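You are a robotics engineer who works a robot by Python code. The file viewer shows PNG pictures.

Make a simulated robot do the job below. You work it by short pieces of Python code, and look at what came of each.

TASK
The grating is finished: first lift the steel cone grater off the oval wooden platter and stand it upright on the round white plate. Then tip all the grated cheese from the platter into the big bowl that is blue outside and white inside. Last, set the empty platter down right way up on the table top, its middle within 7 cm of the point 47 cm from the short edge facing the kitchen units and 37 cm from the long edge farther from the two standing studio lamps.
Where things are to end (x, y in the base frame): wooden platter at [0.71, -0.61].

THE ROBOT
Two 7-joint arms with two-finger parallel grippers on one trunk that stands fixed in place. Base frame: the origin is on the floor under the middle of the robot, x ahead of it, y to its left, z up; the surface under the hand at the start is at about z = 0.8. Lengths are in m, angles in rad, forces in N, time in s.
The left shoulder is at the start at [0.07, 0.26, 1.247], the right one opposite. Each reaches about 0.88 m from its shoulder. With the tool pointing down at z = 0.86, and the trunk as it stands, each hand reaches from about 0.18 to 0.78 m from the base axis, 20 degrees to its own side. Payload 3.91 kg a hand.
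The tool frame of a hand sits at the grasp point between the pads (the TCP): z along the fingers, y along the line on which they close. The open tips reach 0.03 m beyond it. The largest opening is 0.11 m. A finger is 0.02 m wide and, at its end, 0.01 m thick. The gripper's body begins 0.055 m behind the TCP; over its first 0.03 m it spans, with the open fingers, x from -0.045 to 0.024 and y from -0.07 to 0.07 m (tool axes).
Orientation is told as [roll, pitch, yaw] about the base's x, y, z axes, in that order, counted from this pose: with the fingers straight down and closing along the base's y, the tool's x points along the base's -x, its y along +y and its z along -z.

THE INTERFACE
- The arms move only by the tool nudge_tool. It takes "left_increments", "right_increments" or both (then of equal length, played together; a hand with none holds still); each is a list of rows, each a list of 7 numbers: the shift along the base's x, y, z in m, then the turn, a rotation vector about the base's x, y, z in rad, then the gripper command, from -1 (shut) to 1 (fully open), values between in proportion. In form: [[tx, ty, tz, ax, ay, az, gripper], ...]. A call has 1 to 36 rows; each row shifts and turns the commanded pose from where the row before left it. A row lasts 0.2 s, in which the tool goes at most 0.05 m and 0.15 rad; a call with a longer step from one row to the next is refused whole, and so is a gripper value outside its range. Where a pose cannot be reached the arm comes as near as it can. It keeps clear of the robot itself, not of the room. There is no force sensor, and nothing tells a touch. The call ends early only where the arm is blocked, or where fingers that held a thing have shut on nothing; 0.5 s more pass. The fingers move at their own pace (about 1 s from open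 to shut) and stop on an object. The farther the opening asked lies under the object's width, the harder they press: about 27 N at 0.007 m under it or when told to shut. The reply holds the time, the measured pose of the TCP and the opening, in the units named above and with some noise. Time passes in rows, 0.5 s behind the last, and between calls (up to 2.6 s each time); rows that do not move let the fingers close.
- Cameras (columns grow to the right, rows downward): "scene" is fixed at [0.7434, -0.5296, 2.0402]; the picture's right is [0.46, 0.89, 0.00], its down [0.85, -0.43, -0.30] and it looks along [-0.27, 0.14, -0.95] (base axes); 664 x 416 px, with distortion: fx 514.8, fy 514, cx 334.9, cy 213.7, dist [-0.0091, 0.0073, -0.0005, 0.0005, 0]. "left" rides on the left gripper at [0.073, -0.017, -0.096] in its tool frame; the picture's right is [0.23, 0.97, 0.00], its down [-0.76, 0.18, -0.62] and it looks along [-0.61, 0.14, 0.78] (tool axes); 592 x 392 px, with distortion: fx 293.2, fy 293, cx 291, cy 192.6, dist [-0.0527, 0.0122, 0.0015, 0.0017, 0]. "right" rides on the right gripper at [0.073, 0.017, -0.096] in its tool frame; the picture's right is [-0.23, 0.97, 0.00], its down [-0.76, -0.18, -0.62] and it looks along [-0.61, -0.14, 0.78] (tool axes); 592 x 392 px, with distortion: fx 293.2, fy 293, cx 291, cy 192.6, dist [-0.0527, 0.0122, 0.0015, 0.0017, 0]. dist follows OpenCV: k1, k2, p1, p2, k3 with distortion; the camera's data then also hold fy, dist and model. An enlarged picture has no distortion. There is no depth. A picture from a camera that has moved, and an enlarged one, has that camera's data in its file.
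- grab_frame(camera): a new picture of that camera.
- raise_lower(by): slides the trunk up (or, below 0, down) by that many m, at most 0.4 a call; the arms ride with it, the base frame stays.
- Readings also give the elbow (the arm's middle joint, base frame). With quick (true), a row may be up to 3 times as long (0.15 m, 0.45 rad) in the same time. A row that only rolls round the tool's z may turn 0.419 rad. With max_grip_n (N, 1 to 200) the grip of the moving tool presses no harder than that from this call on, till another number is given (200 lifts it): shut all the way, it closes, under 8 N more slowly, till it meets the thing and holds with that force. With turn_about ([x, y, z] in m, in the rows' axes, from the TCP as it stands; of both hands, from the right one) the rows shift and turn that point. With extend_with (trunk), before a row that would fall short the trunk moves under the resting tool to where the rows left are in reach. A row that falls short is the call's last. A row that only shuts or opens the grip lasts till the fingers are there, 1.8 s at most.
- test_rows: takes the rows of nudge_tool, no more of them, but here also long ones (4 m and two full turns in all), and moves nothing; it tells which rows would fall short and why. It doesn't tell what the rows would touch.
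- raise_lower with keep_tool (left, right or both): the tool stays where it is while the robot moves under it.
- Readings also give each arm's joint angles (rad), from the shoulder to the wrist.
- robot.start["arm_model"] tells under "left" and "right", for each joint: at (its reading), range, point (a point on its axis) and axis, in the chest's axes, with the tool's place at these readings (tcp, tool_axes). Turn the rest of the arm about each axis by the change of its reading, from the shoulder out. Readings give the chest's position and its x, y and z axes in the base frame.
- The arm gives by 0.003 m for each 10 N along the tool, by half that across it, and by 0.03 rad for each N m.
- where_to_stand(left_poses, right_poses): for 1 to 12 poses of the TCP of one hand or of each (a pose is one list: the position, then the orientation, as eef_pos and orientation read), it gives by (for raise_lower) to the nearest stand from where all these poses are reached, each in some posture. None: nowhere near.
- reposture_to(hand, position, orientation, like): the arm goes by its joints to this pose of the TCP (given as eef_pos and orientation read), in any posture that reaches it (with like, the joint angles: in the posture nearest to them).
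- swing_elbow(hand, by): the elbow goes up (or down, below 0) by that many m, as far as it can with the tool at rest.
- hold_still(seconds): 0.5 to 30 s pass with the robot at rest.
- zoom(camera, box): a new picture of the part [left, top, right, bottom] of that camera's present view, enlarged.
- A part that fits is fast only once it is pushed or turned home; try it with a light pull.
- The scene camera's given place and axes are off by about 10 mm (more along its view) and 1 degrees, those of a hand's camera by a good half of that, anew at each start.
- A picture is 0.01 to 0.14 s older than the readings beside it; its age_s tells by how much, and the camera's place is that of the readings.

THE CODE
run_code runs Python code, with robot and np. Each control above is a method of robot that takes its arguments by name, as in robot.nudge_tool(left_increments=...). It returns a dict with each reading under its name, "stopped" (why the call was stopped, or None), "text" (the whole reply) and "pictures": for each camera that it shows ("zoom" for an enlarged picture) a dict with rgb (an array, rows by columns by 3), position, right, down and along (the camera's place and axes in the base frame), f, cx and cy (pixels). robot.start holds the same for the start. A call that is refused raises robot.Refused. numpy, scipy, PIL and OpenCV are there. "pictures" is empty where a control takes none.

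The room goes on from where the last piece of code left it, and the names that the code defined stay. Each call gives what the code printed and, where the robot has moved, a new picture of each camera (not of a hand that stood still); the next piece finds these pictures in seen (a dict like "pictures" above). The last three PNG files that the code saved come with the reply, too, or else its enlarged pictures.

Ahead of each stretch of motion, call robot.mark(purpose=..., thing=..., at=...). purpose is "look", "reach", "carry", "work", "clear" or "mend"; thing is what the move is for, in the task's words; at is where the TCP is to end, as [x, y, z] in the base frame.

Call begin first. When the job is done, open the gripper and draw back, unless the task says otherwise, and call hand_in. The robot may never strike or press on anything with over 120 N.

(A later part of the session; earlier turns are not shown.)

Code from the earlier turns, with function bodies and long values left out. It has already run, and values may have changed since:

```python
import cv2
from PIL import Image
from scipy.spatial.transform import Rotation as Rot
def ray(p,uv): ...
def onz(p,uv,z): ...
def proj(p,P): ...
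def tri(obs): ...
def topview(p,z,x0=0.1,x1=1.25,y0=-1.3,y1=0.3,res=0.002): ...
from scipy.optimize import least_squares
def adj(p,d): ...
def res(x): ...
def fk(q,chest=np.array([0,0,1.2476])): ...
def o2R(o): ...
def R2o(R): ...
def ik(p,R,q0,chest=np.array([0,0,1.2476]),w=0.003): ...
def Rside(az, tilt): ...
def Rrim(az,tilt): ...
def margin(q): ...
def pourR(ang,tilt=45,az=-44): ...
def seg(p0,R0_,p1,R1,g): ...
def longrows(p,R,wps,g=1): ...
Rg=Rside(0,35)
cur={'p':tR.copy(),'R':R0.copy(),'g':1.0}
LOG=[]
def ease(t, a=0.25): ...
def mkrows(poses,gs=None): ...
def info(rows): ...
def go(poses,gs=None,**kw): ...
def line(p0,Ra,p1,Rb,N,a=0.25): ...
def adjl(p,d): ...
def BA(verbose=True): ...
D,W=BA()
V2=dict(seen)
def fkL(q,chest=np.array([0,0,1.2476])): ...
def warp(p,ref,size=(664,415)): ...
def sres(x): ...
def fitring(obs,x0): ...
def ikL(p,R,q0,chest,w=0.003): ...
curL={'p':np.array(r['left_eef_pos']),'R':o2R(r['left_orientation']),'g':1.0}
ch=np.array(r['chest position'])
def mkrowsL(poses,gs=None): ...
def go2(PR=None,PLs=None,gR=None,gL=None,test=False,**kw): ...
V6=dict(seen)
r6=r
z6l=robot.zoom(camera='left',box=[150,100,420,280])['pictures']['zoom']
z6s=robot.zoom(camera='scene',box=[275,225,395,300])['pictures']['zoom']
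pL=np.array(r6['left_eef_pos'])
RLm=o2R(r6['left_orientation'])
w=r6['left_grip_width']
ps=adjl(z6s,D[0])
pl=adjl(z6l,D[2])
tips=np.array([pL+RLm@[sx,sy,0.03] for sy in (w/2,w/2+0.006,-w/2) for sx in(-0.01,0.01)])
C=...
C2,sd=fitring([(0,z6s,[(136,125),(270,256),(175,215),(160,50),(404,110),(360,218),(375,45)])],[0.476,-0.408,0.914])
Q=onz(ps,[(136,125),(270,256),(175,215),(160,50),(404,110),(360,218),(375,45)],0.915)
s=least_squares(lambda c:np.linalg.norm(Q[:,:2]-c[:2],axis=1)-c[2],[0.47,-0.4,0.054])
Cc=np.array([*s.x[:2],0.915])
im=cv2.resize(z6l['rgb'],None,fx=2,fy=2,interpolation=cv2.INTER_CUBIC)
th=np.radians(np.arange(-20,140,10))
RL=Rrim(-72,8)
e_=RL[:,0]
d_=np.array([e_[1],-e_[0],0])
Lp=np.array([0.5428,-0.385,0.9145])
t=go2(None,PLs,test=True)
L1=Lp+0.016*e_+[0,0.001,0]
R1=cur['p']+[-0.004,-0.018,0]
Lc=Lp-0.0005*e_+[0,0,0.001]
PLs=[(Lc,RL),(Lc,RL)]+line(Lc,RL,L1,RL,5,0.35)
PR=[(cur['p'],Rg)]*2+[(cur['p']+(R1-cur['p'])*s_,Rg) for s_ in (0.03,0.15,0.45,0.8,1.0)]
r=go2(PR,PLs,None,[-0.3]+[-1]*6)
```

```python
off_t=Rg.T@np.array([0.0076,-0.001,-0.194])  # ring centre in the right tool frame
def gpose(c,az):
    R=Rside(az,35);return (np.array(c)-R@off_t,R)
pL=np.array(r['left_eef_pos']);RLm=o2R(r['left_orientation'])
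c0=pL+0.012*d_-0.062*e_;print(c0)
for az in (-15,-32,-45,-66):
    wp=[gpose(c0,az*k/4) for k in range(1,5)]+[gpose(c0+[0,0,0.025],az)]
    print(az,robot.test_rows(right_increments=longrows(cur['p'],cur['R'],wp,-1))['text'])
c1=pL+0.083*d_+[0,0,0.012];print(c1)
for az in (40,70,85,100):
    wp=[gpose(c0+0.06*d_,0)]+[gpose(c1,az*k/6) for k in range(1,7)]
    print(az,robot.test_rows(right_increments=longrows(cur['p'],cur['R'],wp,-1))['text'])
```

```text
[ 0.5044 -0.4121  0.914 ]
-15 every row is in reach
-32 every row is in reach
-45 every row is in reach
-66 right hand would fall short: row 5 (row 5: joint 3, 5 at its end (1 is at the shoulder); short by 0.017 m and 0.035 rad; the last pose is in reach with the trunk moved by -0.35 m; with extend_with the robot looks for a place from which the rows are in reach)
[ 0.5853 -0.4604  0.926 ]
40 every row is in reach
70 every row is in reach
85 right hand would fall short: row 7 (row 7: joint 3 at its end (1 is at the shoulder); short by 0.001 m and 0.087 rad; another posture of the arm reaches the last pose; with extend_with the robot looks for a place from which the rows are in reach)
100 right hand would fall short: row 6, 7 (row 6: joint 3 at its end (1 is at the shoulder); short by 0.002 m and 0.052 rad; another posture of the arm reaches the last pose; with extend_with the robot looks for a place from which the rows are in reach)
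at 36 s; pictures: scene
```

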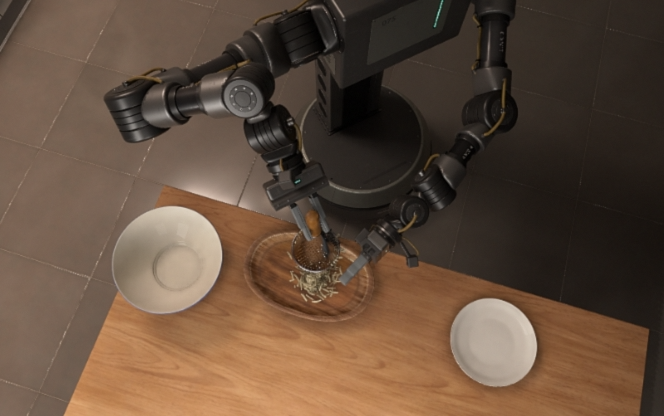

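```python
def cpt(dist,z): 
    c=pL+0.015*d_-(0.0105+dist)*e_;c[2]=z;return c
cnow=cur['p']+cur['R']@off_t
PR=[gpose(cnow+(cpt(0.050,0.912)-cnow)*s_,-10*s_) for s_ in (0.15,0.5,0.85,1.0)]
PR+=[gpose(cpt(0.050,0.915),-10),gpose(cpt(0.0505,0.921),-10),gpose(cpt(0.051,0.928),-10),gpose(cpt(0.0515,0.935),-10),gpose(cpt(0.052,0.941),-10),gpose(cpt(0.058,0.944),-10),gpose(cpt(0.068,0.942),-10)]
robot.mark(purpose='work',thing='wipe stuck grated cheese off the grater onto the platter',at=[float(v) for v in PR[-1][0]])
r=go2(PR,[(curL['p'],curL['R'])]*len(PR),None,-0.3)
z9l=robot.zoom(camera='left',box=[150,100,420,280])['pictures']['zoom']
z9s=robot.zoom(camera='scene',box=[275,230,395,305])['pictures']['zoom']
```

```text
stopped: None t 39.3 chest [-0.0002, -0.0002, 1.0784]
right [0.4834, -0.4232, 1.1369] err [ 0.001  -0.0055  0.0009] rerr [ 0.0034 -0.0007 -0.0001] w 0.0249 q [2.719, 1.115, -2.018, 2.32, -1.445, -0.171, -0.281] elbow [0.162, -0.5879, 1.2462]
left [0.56, -0.3814, 0.9135] err [ 0.002  -0.0023 -0.001 ] rerr [ 0.0011 -0.0028  0.0014] w 0.038 q [1.176, -0.396, -1.377, 0.906, -0.154, -0.082, -0.496] elbow [0.3848, 0.0886, 0.9555]
at 40 s; pictures: scene, right, left, 089_zoom.png, 090_zoom.png
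```

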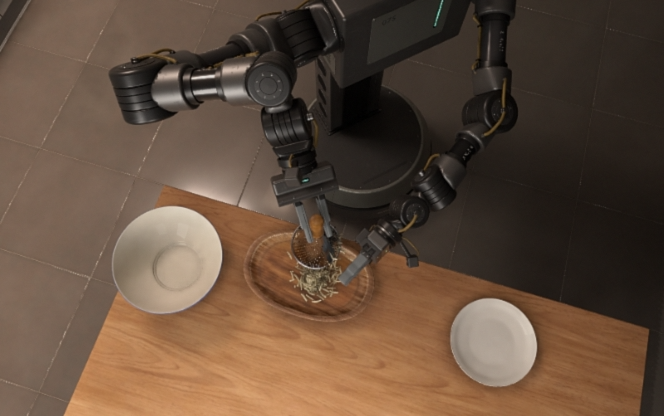

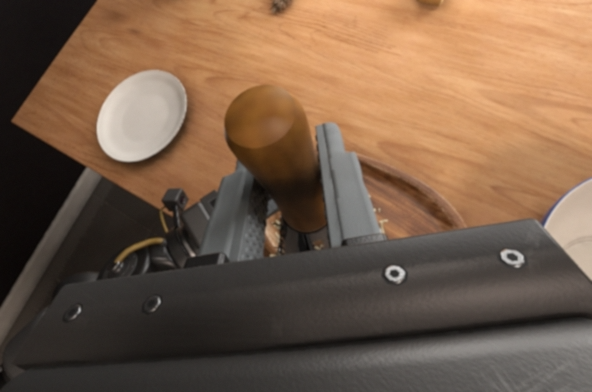

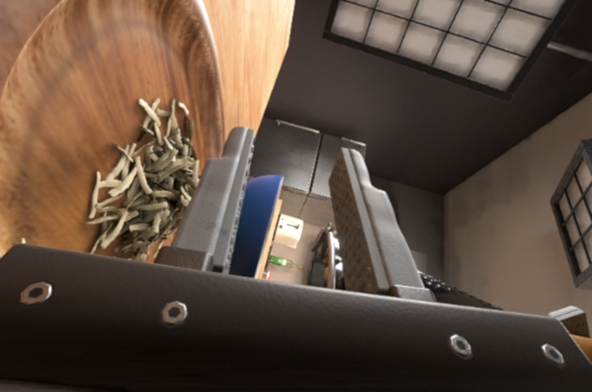

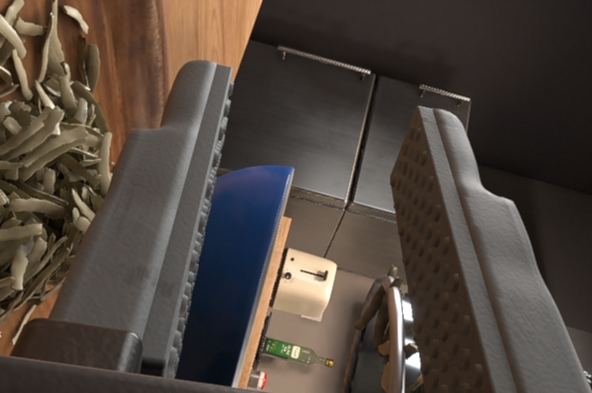

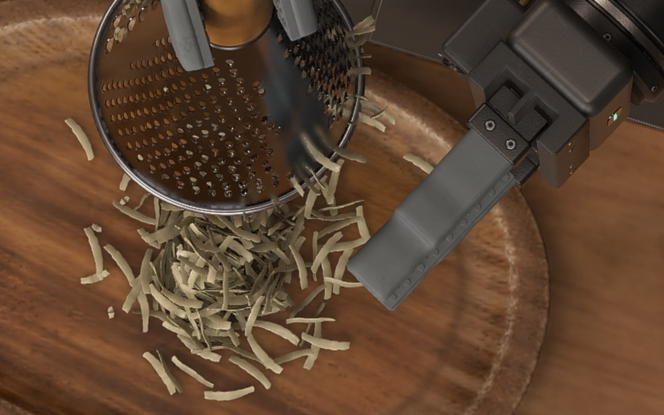

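```python
r9=r;V9=dict(seen)
z9s2=robot.zoom(camera='scene',box=[285,213,373,278])['pictures']['zoom']
z9l2=robot.zoom(camera='left',box=[270,215,390,295])['pictures']['zoom']
z9r=robot.zoom(camera='right',box=[230,190,335,260])['pictures']['zoom']
```

```text
at 44 s; pictures: 092_zoom.png, 093_zoom.png, 094_zoom.png
```

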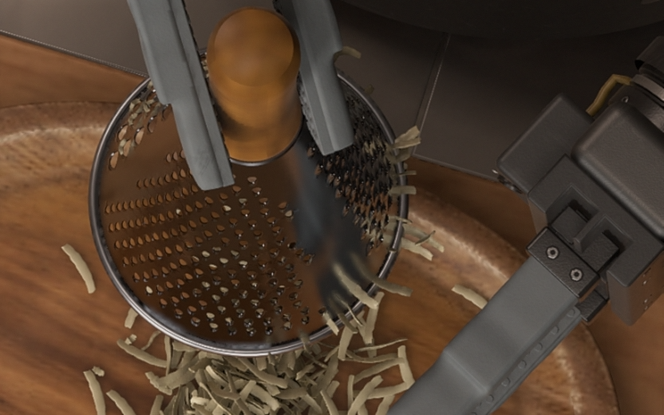

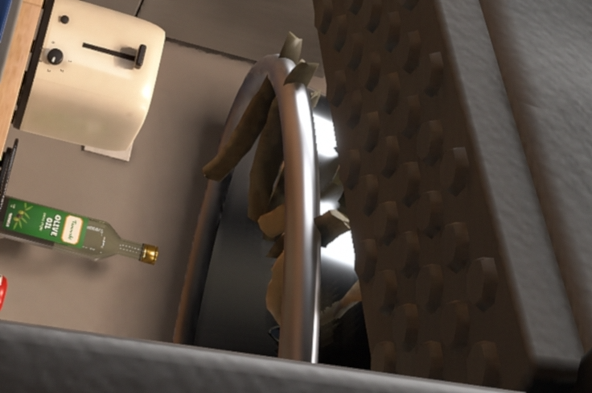

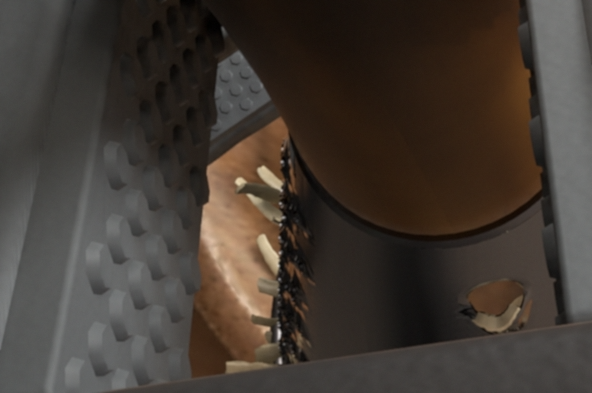

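```python
pR=np.array(r9['right_eef_pos']);RRm=o2R(r9['right_orientation'])
ps=adjl(z9s2,D[0])
def ringc(ps,uvs,z):
    Q=onz(ps,uvs,z)
    s=least_squares(lambda c:np.linalg.norm(Q[:,:2]-c[:2],axis=1)-c[2],[0.47,-0.4,0.054]);return s.x
c=ringc(ps,[(88,200),(245,357),(135,308),(130,92),(409,195),(365,308),(372,97)],0.943);print(c,pR,c[:2]-pR[:2])
print('old pred',pR+RRm@off_t)
for nm,V,rr,uv in(('V2',V2,LOG[1],(263.5,131.5)),('V6',V6,r6,(264,135)),('V9',V9,r9,(261.5,118))):
    p=np.array(rr['right_eef_pos']);R=o2R(rr['right_orientation'])
    X=onz(adjl(V['right'],D[1]),uv,p[2]+0.0455);print(nm,Rg@R.T@(X-p))
Image.fromarray(cv2.resize(np.hstack([V['right']['rgb'][70:260,215:345] for V in (V2,V6,V9)]),None,fx=3,fy=3,interpolation=cv2.INTER_CUBIC)).save('cmp.png')
```

```text
[ 0.4708 -0.4226  0.0558] [ 0.4834 -0.4232  1.1369] [-0.0126  0.0006]
old pred [ 0.4908 -0.4249  0.9429]
V2 [ 0.0006 -0.0004  0.0455]
V6 [-0.0002 -0.001   0.0455]
V9 [ 0.0045 -0.0002  0.0455]
at 44 s; pictures: cmp.png
```

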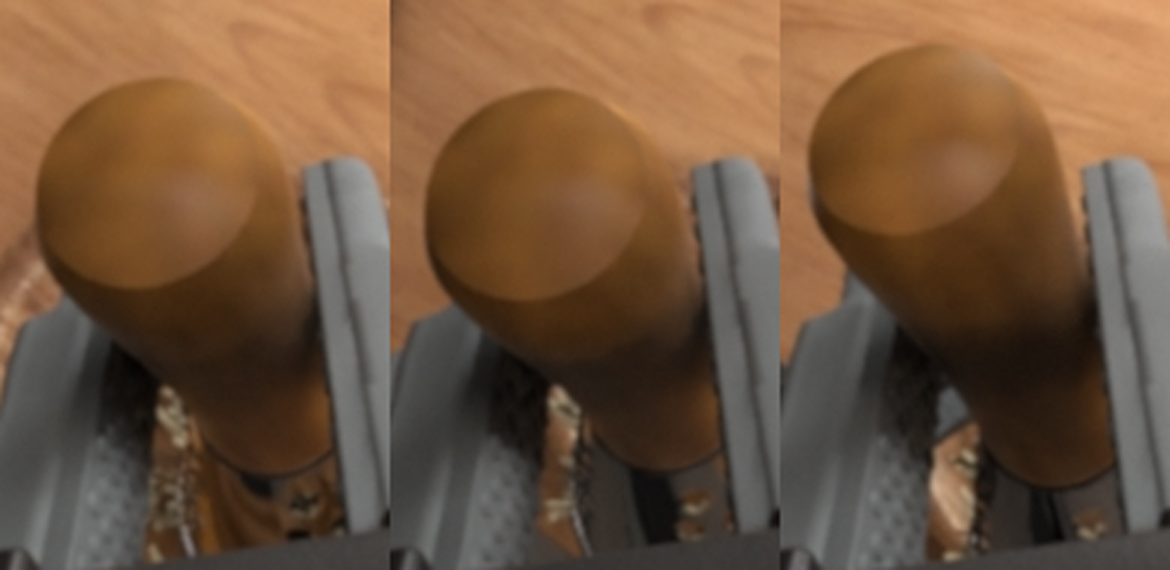

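```python
off_t=RRm.T@np.array([-0.0120,0.0003,-0.193])
TILT=31
def gpose(c,az):
    R=Rside(az,TILT);return (np.array(c)-R@off_t,R)
print(Rside(0,31)@off_t)
bias=np.array([0.0015,-0.0045,0.001])
tp,tR_=gpose(cpt(0.0565,0.909)-bias,-14)
PR=line(cur['p'],cur['R'],tp,tR_,6,0.35)
# sink first, then go in
PR=[(np.array([*(cur['p']+(tp-cur['p'])*a)[:2],(cur['p']+(tp-cur['p'])*b)[2]]),R) for (p,R),a,b in zip(PR,(0.02,0.12,0.35,0.68,0.92,1),(0.15,0.5,0.85,1,1,1))]
robot.mark(purpose='work',thing='pluck stuck grated cheese from the grater',at=[float(v) for v in tp])
r=go2(PR)
def peek():
    a=robot.zoom(camera='left',box=[210,150,405,280])['pictures']['zoom']
    b=robot.zoom(camera='scene',box=[290,228,386,288])['pictures']['zoom']
    return a,b
za,zb_=peek()
```

```text
[ 0.0016 -0.0025 -0.1934]
stopped: None t 46.3 chest [-0.0003, -0.0016, 1.0777]
right [0.5011, -0.4128, 1.1019] err [ 0.003  -0.0036  0.0005] rerr [-0.0033 -0.0005  0.0016] w 0.0249 q [2.674, 1.021, -2.171, 2.396, -1.382, -0.396, -0.077] elbow [0.1859, -0.5723, 1.2638]
at 46 s; pictures: scene, right, 096_zoom.png, 097_zoom.png
```

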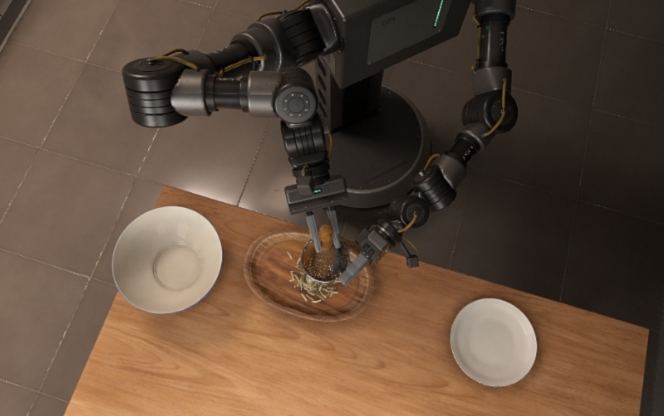

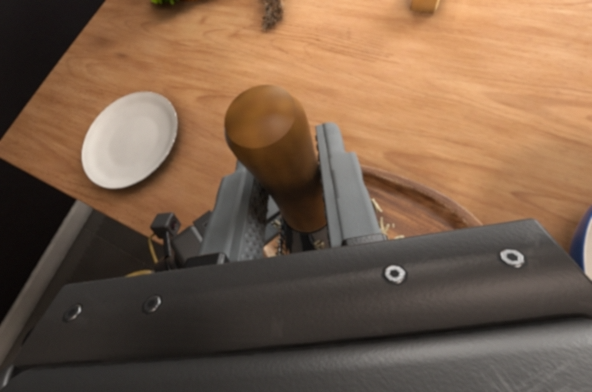

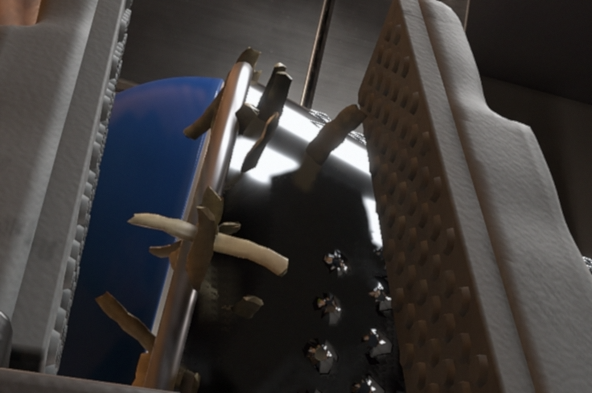

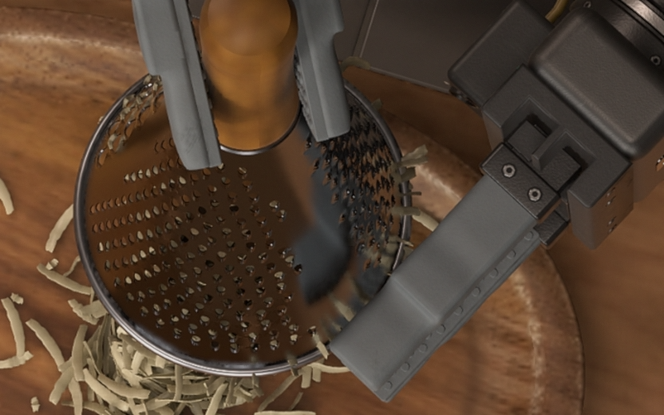

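```python
ps=adjl(zb_,D[0])
c=ringc(ps,[(73,213),(245,376),(122,330),(120,97),(412,205),(310,362),(372,108)],0.909);print(c,c[:2]-np.array(r['right_eef_pos'][:2]))
E=onz(ps,[(330,345),(391,274),(484,176)],0.938);print((E[:,:2]-c[:2])@e_[:2]-c[2],(pL[:2]-c[:2])@e_[:2]-0.0105-c[2],(pL[:2]-c[:2])@d_[:2])
for uv in [(365,65),(380,103),(425,152),(417,194),(418,211),(413,243),(328,357),(297,375),(255,385)]:
    v=onz(ps,uv,0.911)[:2]-c[:2];print(uv,round(np.degrees(np.arctan2(v[1],v[0]))+14),round(np.hypot(*v[:2]),4))
pl=adjl(za,D[2])
im=cv2.resize(za['rgb'],None,fx=2,fy=2,interpolation=cv2.INTER_CUBIC)
for a_ in range(-10,110,10):
    th=np.radians(a_-14);a=proj(pl,[c[0]+0.054*np.cos(th),c[1]+0.054*np.sin(th),0.909]);cv2.circle(im,tuple((2*a).astype(int)),3,(0,255,0),-1);cv2.putText(im,str(a_),tuple((2*a).astype(int)),0,0.5,(0,255,0))
Image.fromarray((255*(im/255.)**0.7).astype(np.uint8)).save('ov.png')
```

```text
[ 0.5016 -0.4169  0.0551] [ 0.0005 -0.0041]
[ 0.0003 -0.0016 -0.0023] 0.0005978004207265394 -0.015721688278017953
(365, 65) 126 0.063
(380, 103) 114 0.0575
(425, 152) 93 0.0628
(417, 194) 81 0.0574
(418, 211) 75 0.0575
(413, 243) 64 0.0569
(328, 357) 16 0.0565
(297, 375) 4 0.0578
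(255, 385) -9 0.0583
at 46 s; pictures: ov.png
```

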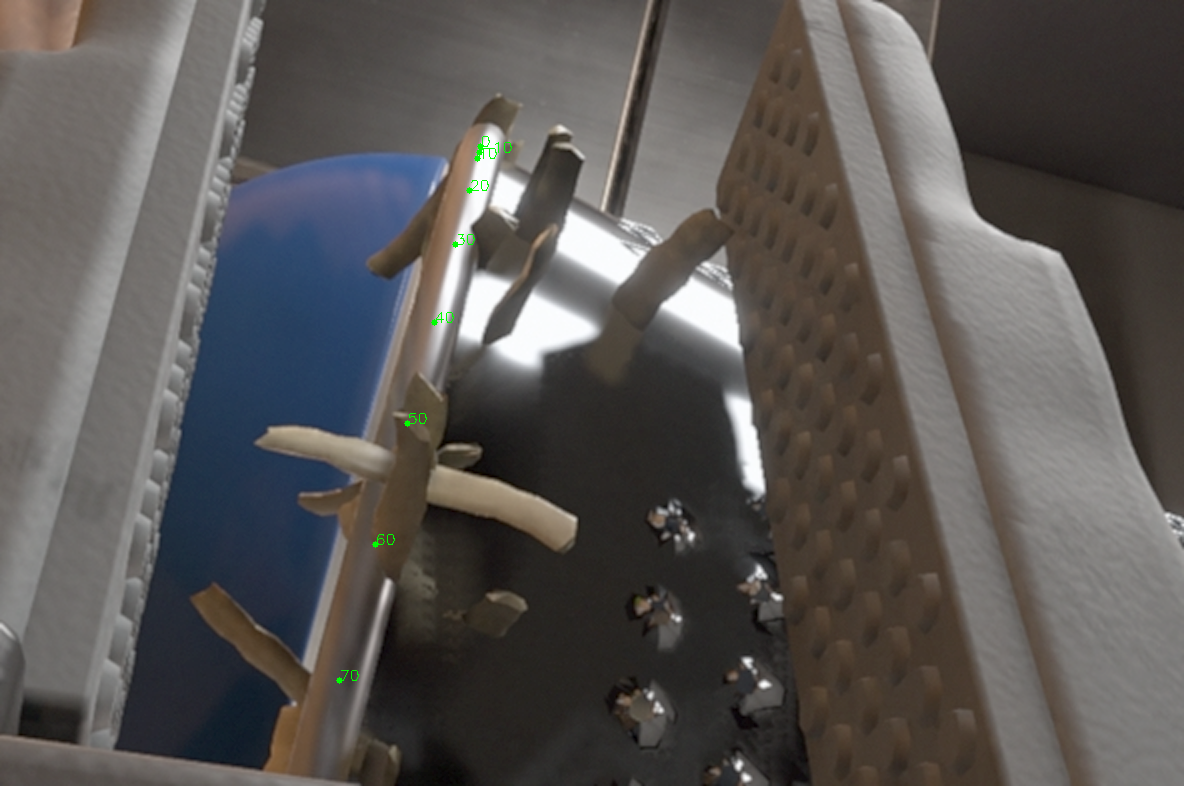

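```python
Lc=curL['p']+0.001*e_+[0,0,0.001]
r=go2(None,[(Lc,RL),(Lc,RL)],None,[-0.3,-1])
za2,zb2_=peek()
zc2=robot.zoom(camera='right',box=[230,190,335,260])['pictures']['zoom']
```

```text
stopped: None t 47.4 chest [-0.0003, -0.0015, 1.0776]
left [0.5601, -0.3792, 0.9147] err [ 0.0011 -0.0005 -0.0008] rerr [ 0.0011 -0.0028  0.0014] w 0.0001 q [1.182, -0.394, -1.374, 0.909, -0.157, -0.086, -0.492] elbow [0.3867, 0.0869, 0.9541]
at 49 s; pictures: scene, left, 100_zoom.png, 101_zoom.png, 102_zoom.png
```

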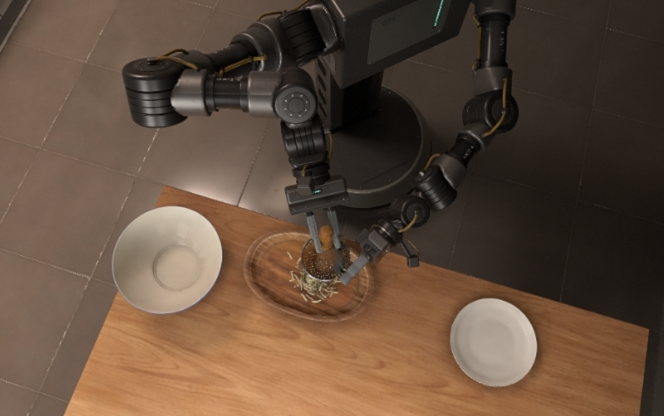

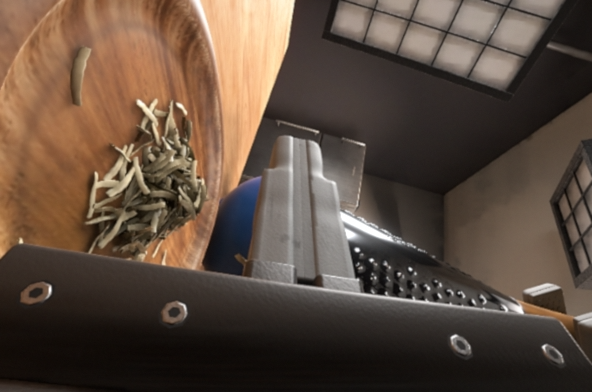

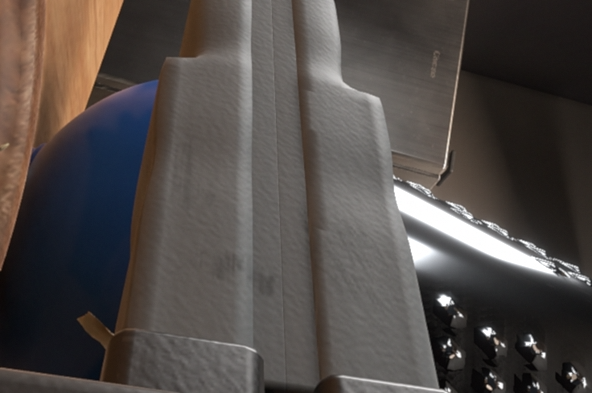

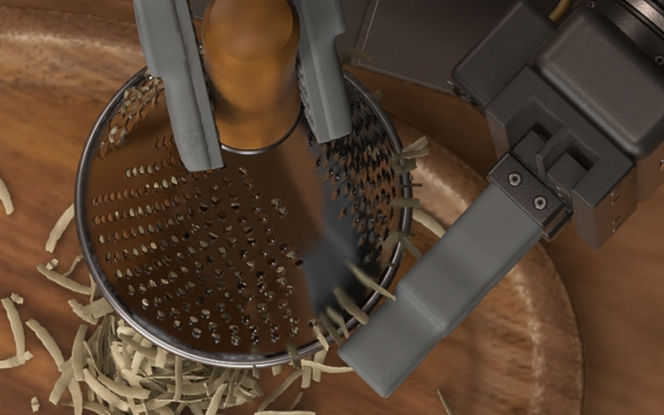

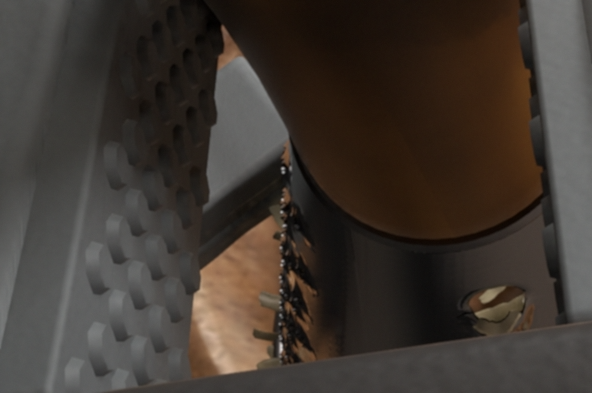

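```python
r=go2(line(cur['p'],cur['R'],cur['p']-0.024*e_,cur['R'],6,0.4))
za3,zb3=peek()
```

```text
stopped: None t 53.4 chest [-0.0003, -0.0016, 1.0776]
right [0.4773, -0.4215, 1.1027] err [ 0.002  -0.0049  0.0013] rerr [0.0044 0.0027 0.0017] w 0.0252 q [2.73, 1.079, -2.159, 2.466, -1.429, -0.354, -0.059] elbow [0.1664, -0.5782, 1.2538]
at 53 s; pictures: scene, right, 105_zoom.png, 106_zoom.png
```

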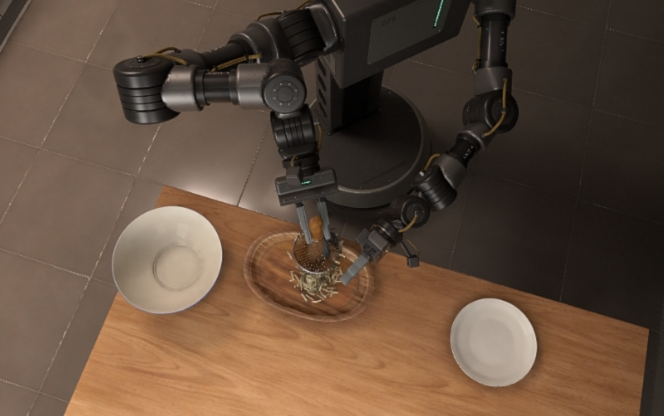

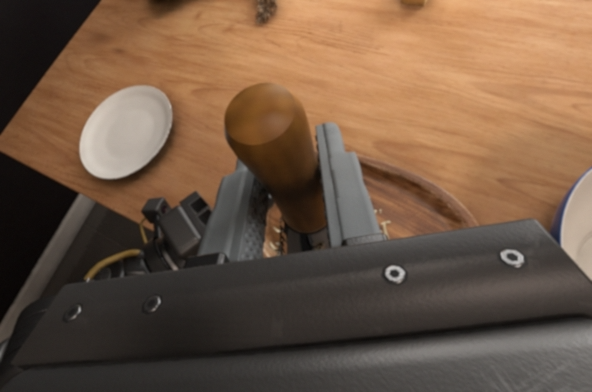

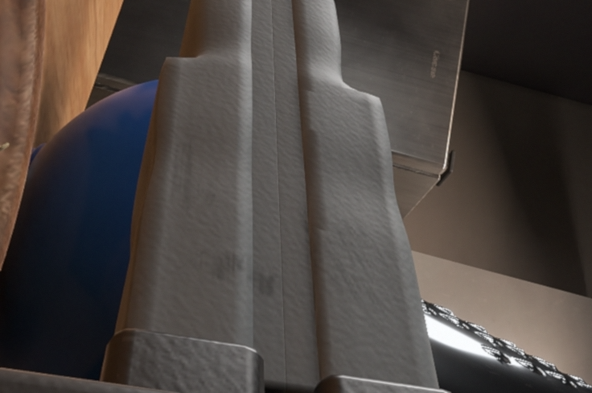

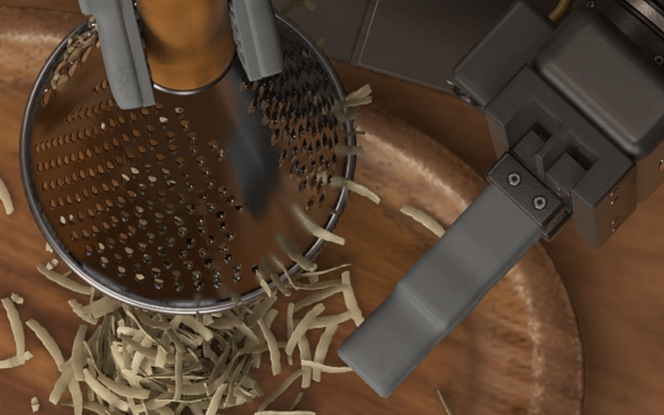

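```python
off_t=o2R(r['right_orientation']).T@np.array([-0.002,-0.0033,-0.193])
tp,tR_=gpose([0.515,-0.475,0.965],-10)
robot.mark(purpose='work',thing='pluck stuck grated cheese from the grater',at=[float(v) for v in tp])
PR=line(cur['p'],cur['R'],tp,tR_,6,0.35)
r=go2(PR,[(curL['p'],curL['R'])]*6,None,0.1)
r10=r
z10l=robot.zoom(camera='left',box=[230,90,485,260])['pictures']['zoom']
```

```text
stopped: None t 55.0 chest [-0.0004, -0.0016, 1.0776]
right [0.5184, -0.4754, 1.1595] err [ 0.0022 -0.0046  0.0015] rerr [ 0.0008  0.0016 -0.0052] w 0.0252 q [2.735, 1.189, -2.08, 2.112, -1.339, -0.241, -0.571] elbow [0.1497, -0.6008, 1.2251]
left [0.56, -0.3797, 0.9148] err [ 0.001  -0.001  -0.0007] rerr [ 0.0008 -0.0018  0.0014] w 0.061 q [1.182, -0.396, -1.374, 0.906, -0.159, -0.084, -0.492] elbow [0.383, 0.086, 0.9544]
at 55 s; pictures: scene, right, left, 109_zoom.png
```

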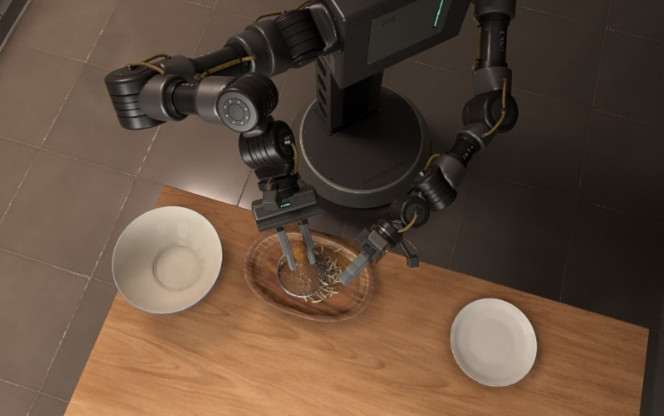

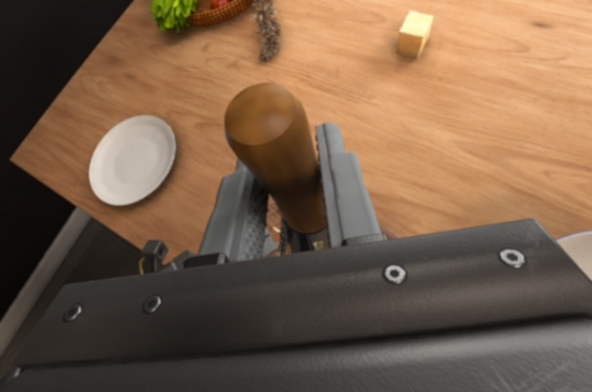

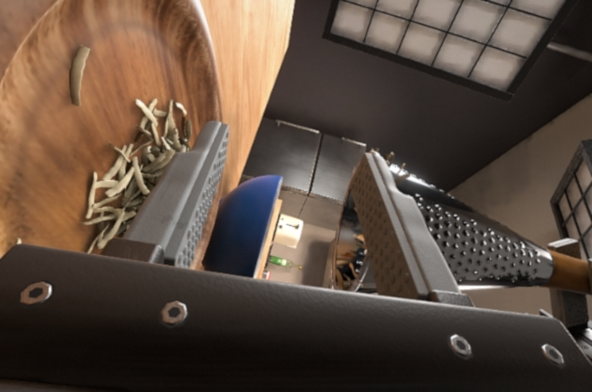

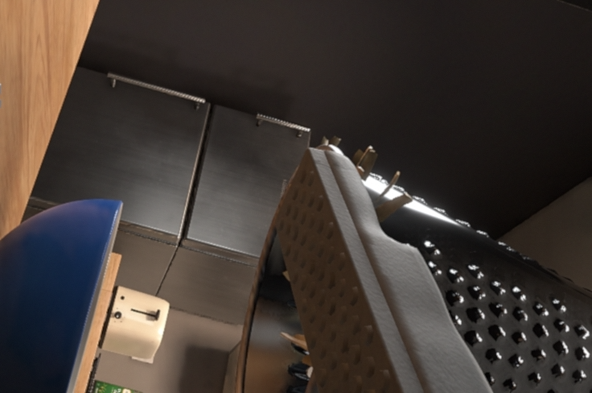

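```python
r=go2(None,[(curL['p'],curL['R'])],None,-1)
z10l=robot.zoom(camera='left',box=[265,140,490,300])['pictures']['zoom']
a=robot.zoom(camera='left',box=[320,140,430,213])['pictures']['zoom']
b=robot.zoom(camera='left',box=[310,210,420,290])['pictures']['zoom']
z10s=robot.zoom(camera='scene',box=[265,240,369,310])['pictures']['zoom']
def br(im,g=0.6): return (255*(im/255.)**g).astype(np.uint8)
Image.fromarray(np.rot90(br(cv2.resize(z10l['rgb'],None,fx=2,fy=2,interpolation=cv2.INTER_CUBIC))[:,250:850])).save('u0.png')
Image.fromarray(np.rot90(br(np.vstack([a['rgb'],b['rgb']]) if a['rgb'].shape[1]==b['rgb'].shape[1] else a['rgb']))).save('u1.png')
Image.fromarray(cv2.resize(z10s['rgb'],None,fx=1.5,fy=1.5,interpolation=cv2.INTER_CUBIC)).save('u2.png')
```

```text
stopped: None t 56.1 chest [-0.0002, -0.0016, 1.0776]
left [0.5582, -0.3812, 0.9152] err [-0.0008 -0.0025 -0.0003] rerr [ 0.0011  0.0004 -0.0006] w 0.0001 q [1.183, -0.394, -1.374, 0.908, -0.161, -0.087, -0.49] elbow [0.383, 0.086, 0.9544]
at 56 s; pictures: scene, left, u0.png, u1.png, u2.png
```

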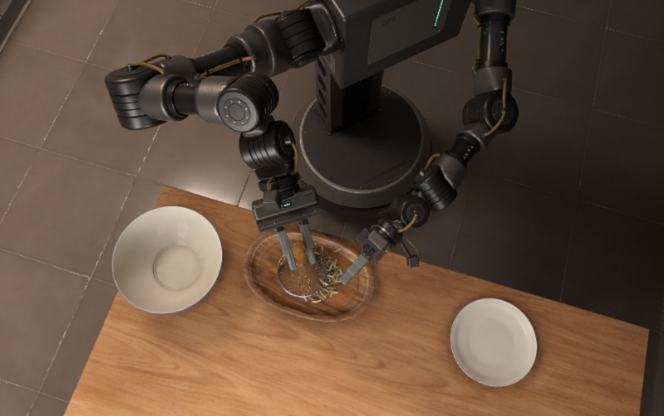

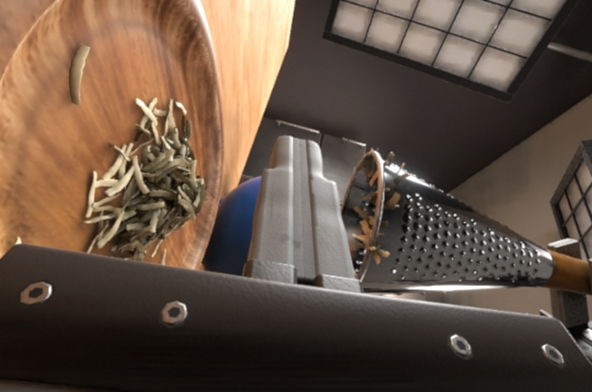

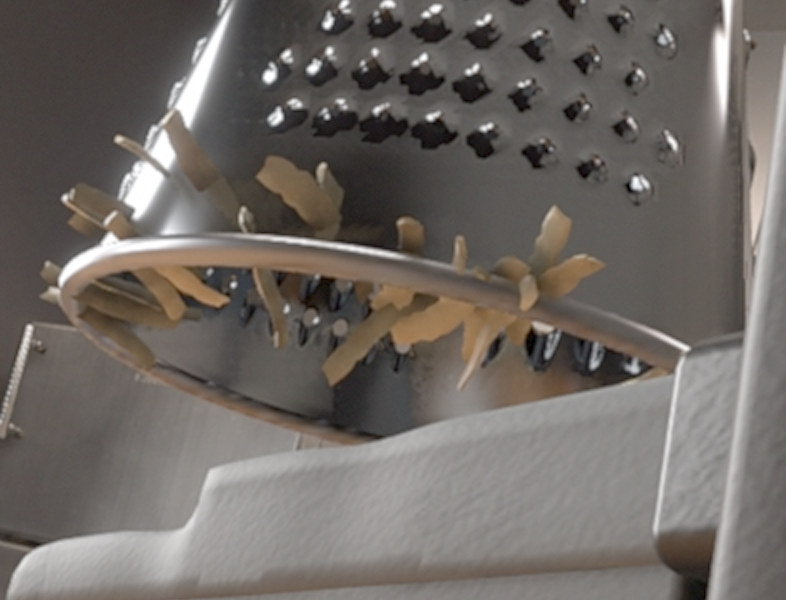

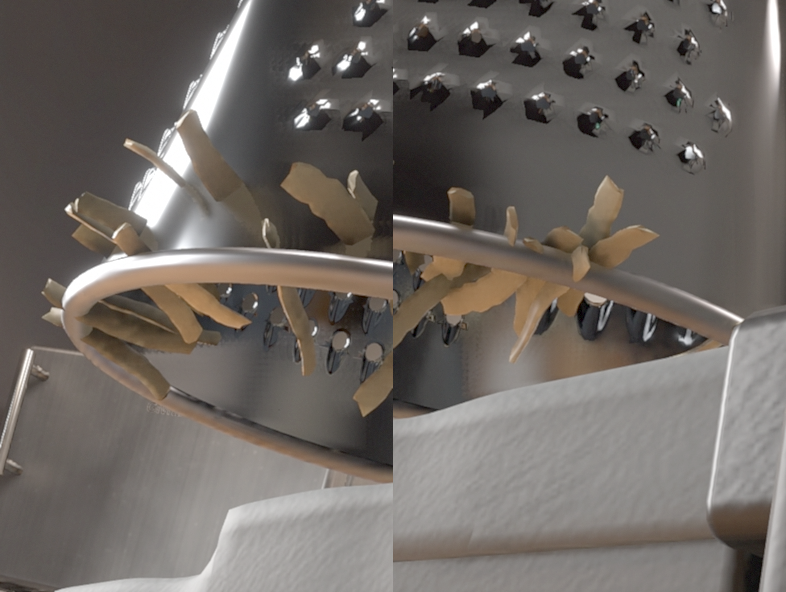

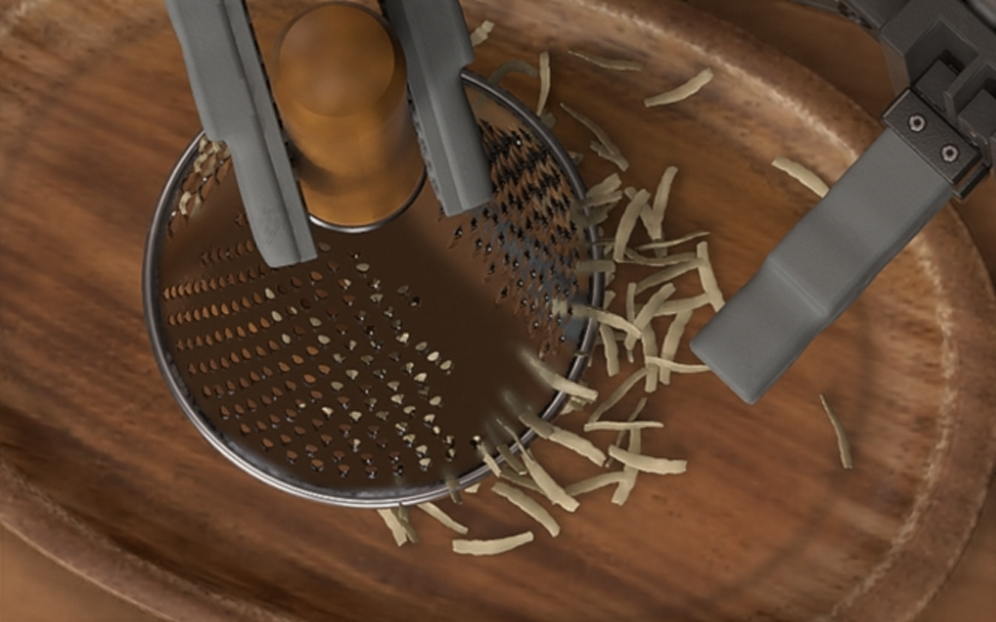

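```python
RgT=Rside(0,31)
def relpose(phi,lam,depth,back=0.0,rad=0.051):
    ph,la,al=np.radians([phi,lam,14])
    rr=np.array([np.cos(ph),np.sin(ph),0]);zz=np.array([0,0,1.]);t=-np.cross(zz,rr)
    g=np.cos(al)*zz-np.sin(al)*rr;m=np.cos(al)*rr+np.sin(al)*zz
    f=np.cos(la)*g+np.sin(la)*t
    return rad*rr+(depth-0.03)*f-back*g,np.stack([np.cross(m,f),m,f],1)
def both(phi,psi,lam,depth,pl,back=0.0,pitch=0):
    RLw=Rrim(-72,pitch)@Rot.from_euler('z',np.radians(psi-90)).as_matrix()
    pr,Rr=relpose(phi,lam,depth,back)
    RG=RLw@Rr.T;c=np.array(pl)-RG@pr
    RR=RG@RgT
    return (c-RR@off_t,RR),(np.array(pl),RLw),c,RG
q=np.array(r['right_joint angles']);ql=np.array(r['left_joint angles'])
for phi,psi,zz in [(120,80,0.965),(90,55,0.955),(60,30,0.945),(30,5,0.945),(0,-20,0.945),(-20,-35,0.945)]:
    (p,R),(pl_,Rl),c,RG=both(phi,psi,25,0.025,[0.535,-0.388,zz])
    q,e=ik(p,R,q,ch);ql,el=ikL(pl_,Rl,ql,ch)
    print(phi,p.round(3),'tool z',R[:,2].round(2),'axis',RG[:,2].round(2),'c',c.round(3),'low',round(c[2]-0.055*np.hypot(*RG[:2,2]),3),'\n   ',q.round(2),round(e,4),fk(q,ch)[2][[3,5]].round(2).tolist(),ql.round(2),round(el,4))
```

```text
120 [ 0.516 -0.59   0.98 ] tool z [ 0.68  0.27 -0.68] axis [-0.07 -0.95  0.31] c [ 0.527 -0.408  0.917] low 0.865 
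    [ 2.53  1.54 -2.25  1.65 -1.04  0.24 -0.09] 0.0 [[0.11, -0.64, 1.1], [0.39, -0.64, 1.11]] [ 1.13 -0.4  -1.28  1.03 -0.09 -0.14 -0.42] 0.0
90 [ 0.528 -0.585  1.004] tool z [ 0.67  0.31 -0.67] axis [ 0.08 -0.9   0.43] c [ 0.509 -0.413  0.917] low 0.868 
    [ 2.54  1.48 -2.25  1.59 -1.04  0.33 -0.33] 0.0 [[0.12, -0.63, 1.12], [0.4, -0.64, 1.13]] [ 1.09 -0.4  -1.26  1.02 -0.1  -0.13 -0.03] 0.0001
60 [ 0.552 -0.576  1.02 ] tool z [ 0.61  0.44 -0.66] axis [ 0.28 -0.83  0.48] c [ 0.497 -0.417  0.925] low 0.876 
    [ 2.46  1.34 -2.28  1.41 -0.96  0.58 -0.56] 0.0 [[0.15, -0.62, 1.15], [0.44, -0.66, 1.14]] [ 1.08 -0.4  -1.28  1.   -0.08 -0.11  0.41] 0.0001
30 [ 0.584 -0.565  1.032] tool z [ 0.49  0.61 -0.62] axis [ 0.47 -0.77  0.43] c [ 0.493 -0.419  0.946] low 0.896 
    [ 2.31  1.14 -2.36  1.1  -0.85  0.99 -0.72] 0.0001 [[0.22, -0.59, 1.18], [0.49, -0.68, 1.15]] [ 1.08 -0.4  -1.28  1.   -0.08 -0.11  0.84] 0.0001
0 [ 0.618 -0.554  1.029] tool z [ 0.34  0.78 -0.52] axis [ 0.62 -0.72  0.3 ] c [ 0.497 -0.417  0.967] low 0.914 
    [ 2.04  0.94 -2.4   0.7  -0.57  1.5  -0.65] 0.0001 [[0.3, -0.55, 1.17], [0.55, -0.7, 1.13]] [ 1.08 -0.4  -1.28  1.   -0.08 -0.11  1.28] 0.0001
-20 [ 0.637 -0.549  1.02 ] tool z [ 0.26  0.88 -0.4 ] axis [ 0.68 -0.7   0.2 ] c [ 0.504 -0.415  0.978] low 0.924 
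    [ 1.72  0.81 -2.16  0.27 -0.21  1.83 -0.35] 0.0006 [[0.35, -0.52, 1.1], [0.59, -0.72, 1.1]] [ 1.08 -0.4  -1.28  1.   -0.08 -0.11  1.54] 0.0001
at 56 s; pictures: none, as the robot has not moved
```

```python
def sw(phi,back=0.0,depth=0.025):
    lam=np.interp(phi,[-20,60,120],[14,25,25]);zz=np.interp(phi,[-20,40,120],[0.935,0.94,0.965])
    return both(phi,phi-35,lam,depth,[0.535,-0.387,zz],back)
(p1,R1),(pl1,Rl1),c1,RG1=sw(120,0.04)
cnow=cur['p']+cur['R']@off_t
N=14;ss=ease(np.arange(1,N+1)/N,0.25);rv=Rot.from_matrix(R1@cur['R'].T).as_rotvec()
PR=[]
for s_ in ss:
    R=Rot.from_rotvec(rv*s_).as_matrix()@cur['R'];c=cnow+(c1-cnow)*s_;c[1]-=0.02*np.sin(np.pi*s_)
    PR.append((c-R@off_t,R))
PLs=line(curL['p'],curL['R'],pl1,Rl1,N)
S=[sw(ph) for ph in np.linspace(120,-20,15)]
t=go2(PR+[x[0] for x in S],PLs+[x[1] for x in S],test=True)
print(info(mkrows(PR)))
if t.startswith('every'):
    robot.mark(purpose='work',thing='strip stuck grated cheese off the grater onto the platter',at=[float(v) for v in p1])
    r=go2(PR,PLs,None,list(np.interp(np.arange(N),[0,7,12],[-1,-1,-0.15])))
    r11=r
    z11l=robot.zoom(camera='left',box=[120,30,465,260])['pictures']['zoom']
    z11s=robot.zoom(camera='scene',box=[235,225,395,325])['pictures']['zoom']
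```

```text
[(29, np.float64(0.04), np.float64(0.1315)), (29, np.float64(0.0053), np.float64(0.1745))] right hand would fall short: row 28, 29 (row 28: the arm is stretched; short by 0.006 m and 0.035 rad; no clear posture reaches the last pose from here; it does with the tool turned by [0.122, -0.262, -0.436] rad about the base axes; with extend_with the robot looks for a place from which the rows are in reach)
(14, np.float64(0.0269), np.float64(0.1315))
at 56 s; pictures: scene
```

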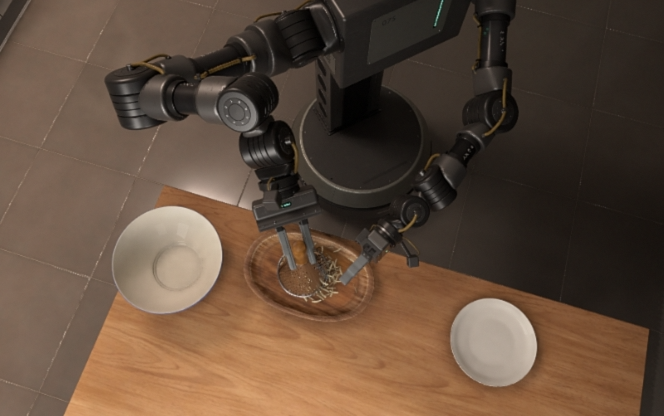

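```python
for psi in (-55,-35,-15,0):
  for lam in (0,14,25):
    (p,R),_,c,RG=both(-20,psi,lam,0.025,[0.53,-0.387,0.94],0.02)
    q,e=ik(p,R,np.array([2.3,1.1,-2.3,1.1,-0.8,1,-0.7]),ch);print(psi,lam,q.round(2),round(e,4),p.round(3))
```

```text
-55 0 [ 1.61  0.95 -2.09  0.37 -0.37  1.72 -0.09] 0.0005 [ 0.601 -0.6    0.946]
-55 14 [ 1.61  0.81 -2.16  0.19 -0.01  1.85  0.14] 0.0211 [ 0.64  -0.58   0.976]
-55 25 [ 1.69  0.73 -2.3   0.18 -0.01  1.88  0.06] 0.0368 [ 0.666 -0.556  0.999]
-35 0 [ 1.45  1.   -1.73  0.37 -0.44  1.72 -0.37] 0.0004 [ 0.599 -0.601  0.946]
-35 14 [ 1.55  0.87 -1.9   0.2  -0.05  1.84 -0.11] 0.0054 [ 0.625 -0.584  0.989]
-35 25 [ 1.67  0.81 -2.08  0.19 -0.02  1.86 -0.17] 0.0106 [ 0.642 -0.563  1.021]
-15 0 [ 1.23  0.94 -1.34  0.24 -0.23  1.83 -0.41] 0.001 [ 0.597 -0.602  0.945]
-15 14 [ 1.49  0.96 -1.68  0.32 -0.29  1.8  -0.57] 0.0005 [ 0.608 -0.59   0.996]
-15 25 [ 1.73  0.99 -1.95  0.48 -0.38  1.72 -0.73] 0.0003 [ 0.613 -0.573  1.034]
0 0 [ 1.11  0.88 -1.04  0.19 -0.03  1.91 -0.38] 0.0097 [ 0.596 -0.602  0.944]
0 14 [ 1.38  0.98 -1.46  0.32 -0.35  1.86 -0.81] 0.0004 [ 0.593 -0.595  0.997]
0 25 [ 1.63  1.11 -1.7   0.62 -0.51  1.67 -1.02] 0.0001 [ 0.589 -0.581  1.037]
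at 56 s; pictures: none, as the robot has not moved
```

```python
def sw(phi,back=0.0,depth=0.026):
    zz=np.interp(phi,[-20,40,120],[0.94,0.945,0.965])
    return both(phi,np.interp(phi,[-20,120],[8,78]),27,depth,[0.532,np.interp(phi,[-20,120],[-0.378,-0.387]),zz],back)
(p1,R1),(pl1,Rl1),c1,RG1=sw(120,0.04)
rv=Rot.from_matrix(R1@cur['R'].T).as_rotvec()
PR=[]
for s_ in ss:
    R=Rot.from_rotvec(rv*s_).as_matrix()@cur['R'];c=cnow+(c1-cnow)*s_;c[1]-=0.02*np.sin(np.pi*s_)
    PR.append((c-R@off_t,R))
PLs=line(curL['p'],curL['R'],pl1,Rl1,N)
S=[sw(ph) for ph in np.linspace(120,-20,15)]+[sw(-20,0.03)]
t=go2(PR+[x[0] for x in S],PLs+[x[1] for x in S],test=True)
print(info(mkrows(PR)))
if t.startswith('every'):
    robot.mark(purpose='work',thing='strip stuck grated cheese off the grater onto the platter',at=[float(v) for v in p1])
    r=go2(PR,PLs,None,list(np.interp(np.arange(N),[0,7,12],[-1,-1,-0.15])))
    r11=r
    z11l=robot.zoom(camera='left',box=[120,30,465,290])['pictures']['zoom']
    z11s=robot.zoom(camera='scene',box=[235,225,395,325])['pictures']['zoom']
```

```text
[(30, np.float64(0.04), np.float64(0.131)), (30, np.float64(0.0054), np.float64(0.0873))] every row is in reach
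(14, np.float64(0.0259), np.float64(0.131))
stopped: None t 59.4 chest [-0.0003, -0.0017, 1.0781]
right [0.5032, -0.632, 0.9867] err [ 0.0024 -0.0058 -0.001 ] rerr [-0.0012  0.0045 -0.0037] w 0.0252 q [2.412, 1.545, -2.051, 1.527, -1.176, 0.253, -0.201] elbow [0.1056, -0.6359, 1.0965]
left [0.5314, -0.3876, 0.9632] err [-0.0006 -0.0006 -0.0018] rerr [-0.0038  0.0015  0.0011] w 0.0471 q [1.131, -0.387, -1.312, 1.054, -0.068, -0.152, -0.36] elbow [0.3804, 0.0861, 0.9391]
at 60 s; pictures: scene, right, left, 121_zoom.png, 122_zoom.png
```

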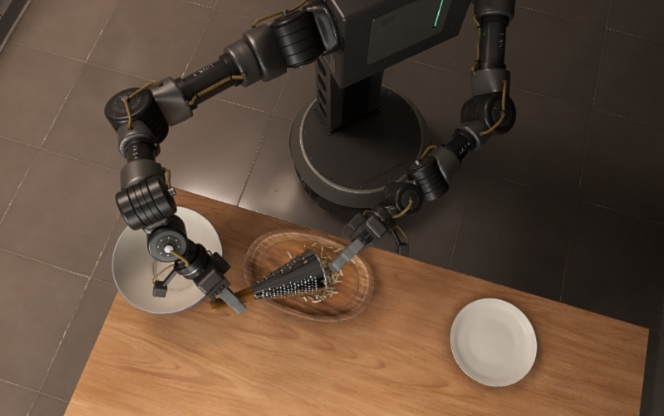

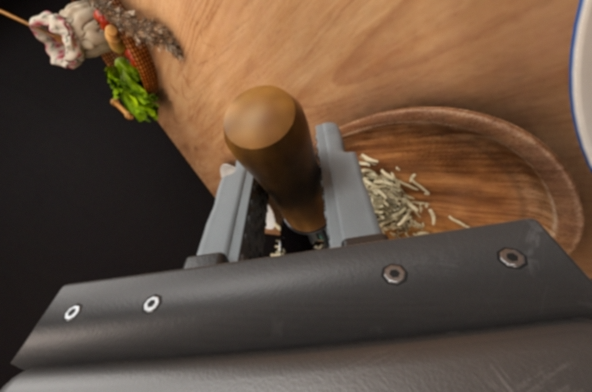

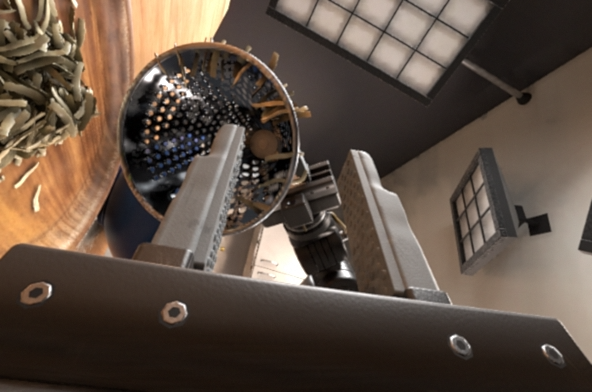

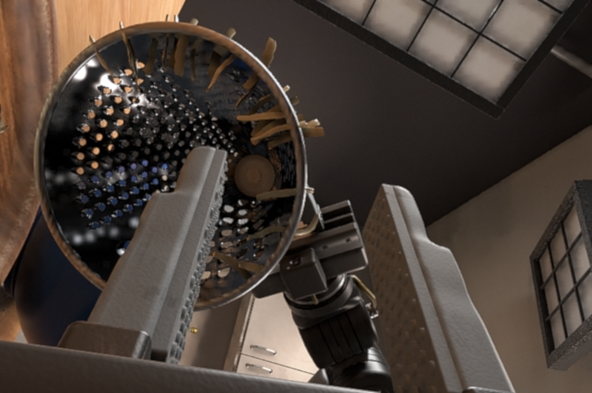

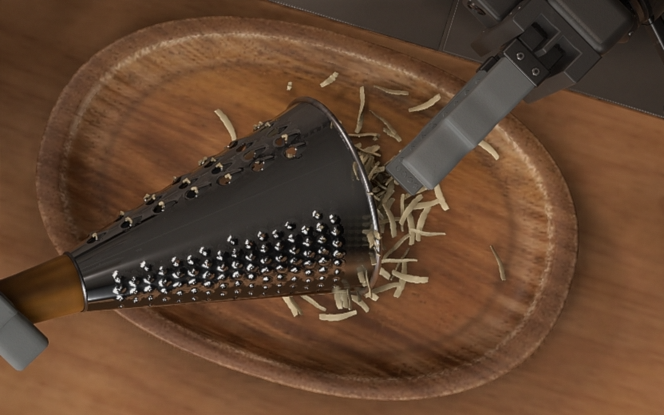

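```python
def ringpts(r,phis,rad=0.053):
    p=np.array(r['right_eef_pos']);R=o2R(r['right_orientation']);RG=R@RgT.T;c=p+R@off_t
    ph=np.radians(phis);return c+(RG@np.stack([rad*np.cos(ph),rad*np.sin(ph),0*ph])).T
def over(zp,ci,r,name,sc=2,g=0.65):
    phis=np.arange(-170,181,10)
    im=br(cv2.resize(zp['rgb'],None,fx=sc,fy=sc,interpolation=cv2.INTER_CUBIC),g)
    for ph,a in zip(phis,proj(adjl(zp,D[ci]),ringpts(r,phis))):
        a=tuple(int(v) for v in sc*a);cv2.circle(im,a,2,(0,255,0),-1)
        if ph%30==0: cv2.putText(im,str(ph),a,0,0.5,(0,255,0))
    Image.fromarray(im).save(name)
z11=robot.zoom(camera='left',box=[95,30,335,245])['pictures']['zoom']
z11b=robot.zoom(camera='left',box=[200,140,350,240])['pictures']['zoom']
over(z11,2,r,'ov.png',2.5);over(z11b,2,r,'ov1.png',1.5);over(z11s,0,r,'ov2.png',1.5)
```

```text
at 60 s; pictures: ov.png, ov1.png, ov2.png
```

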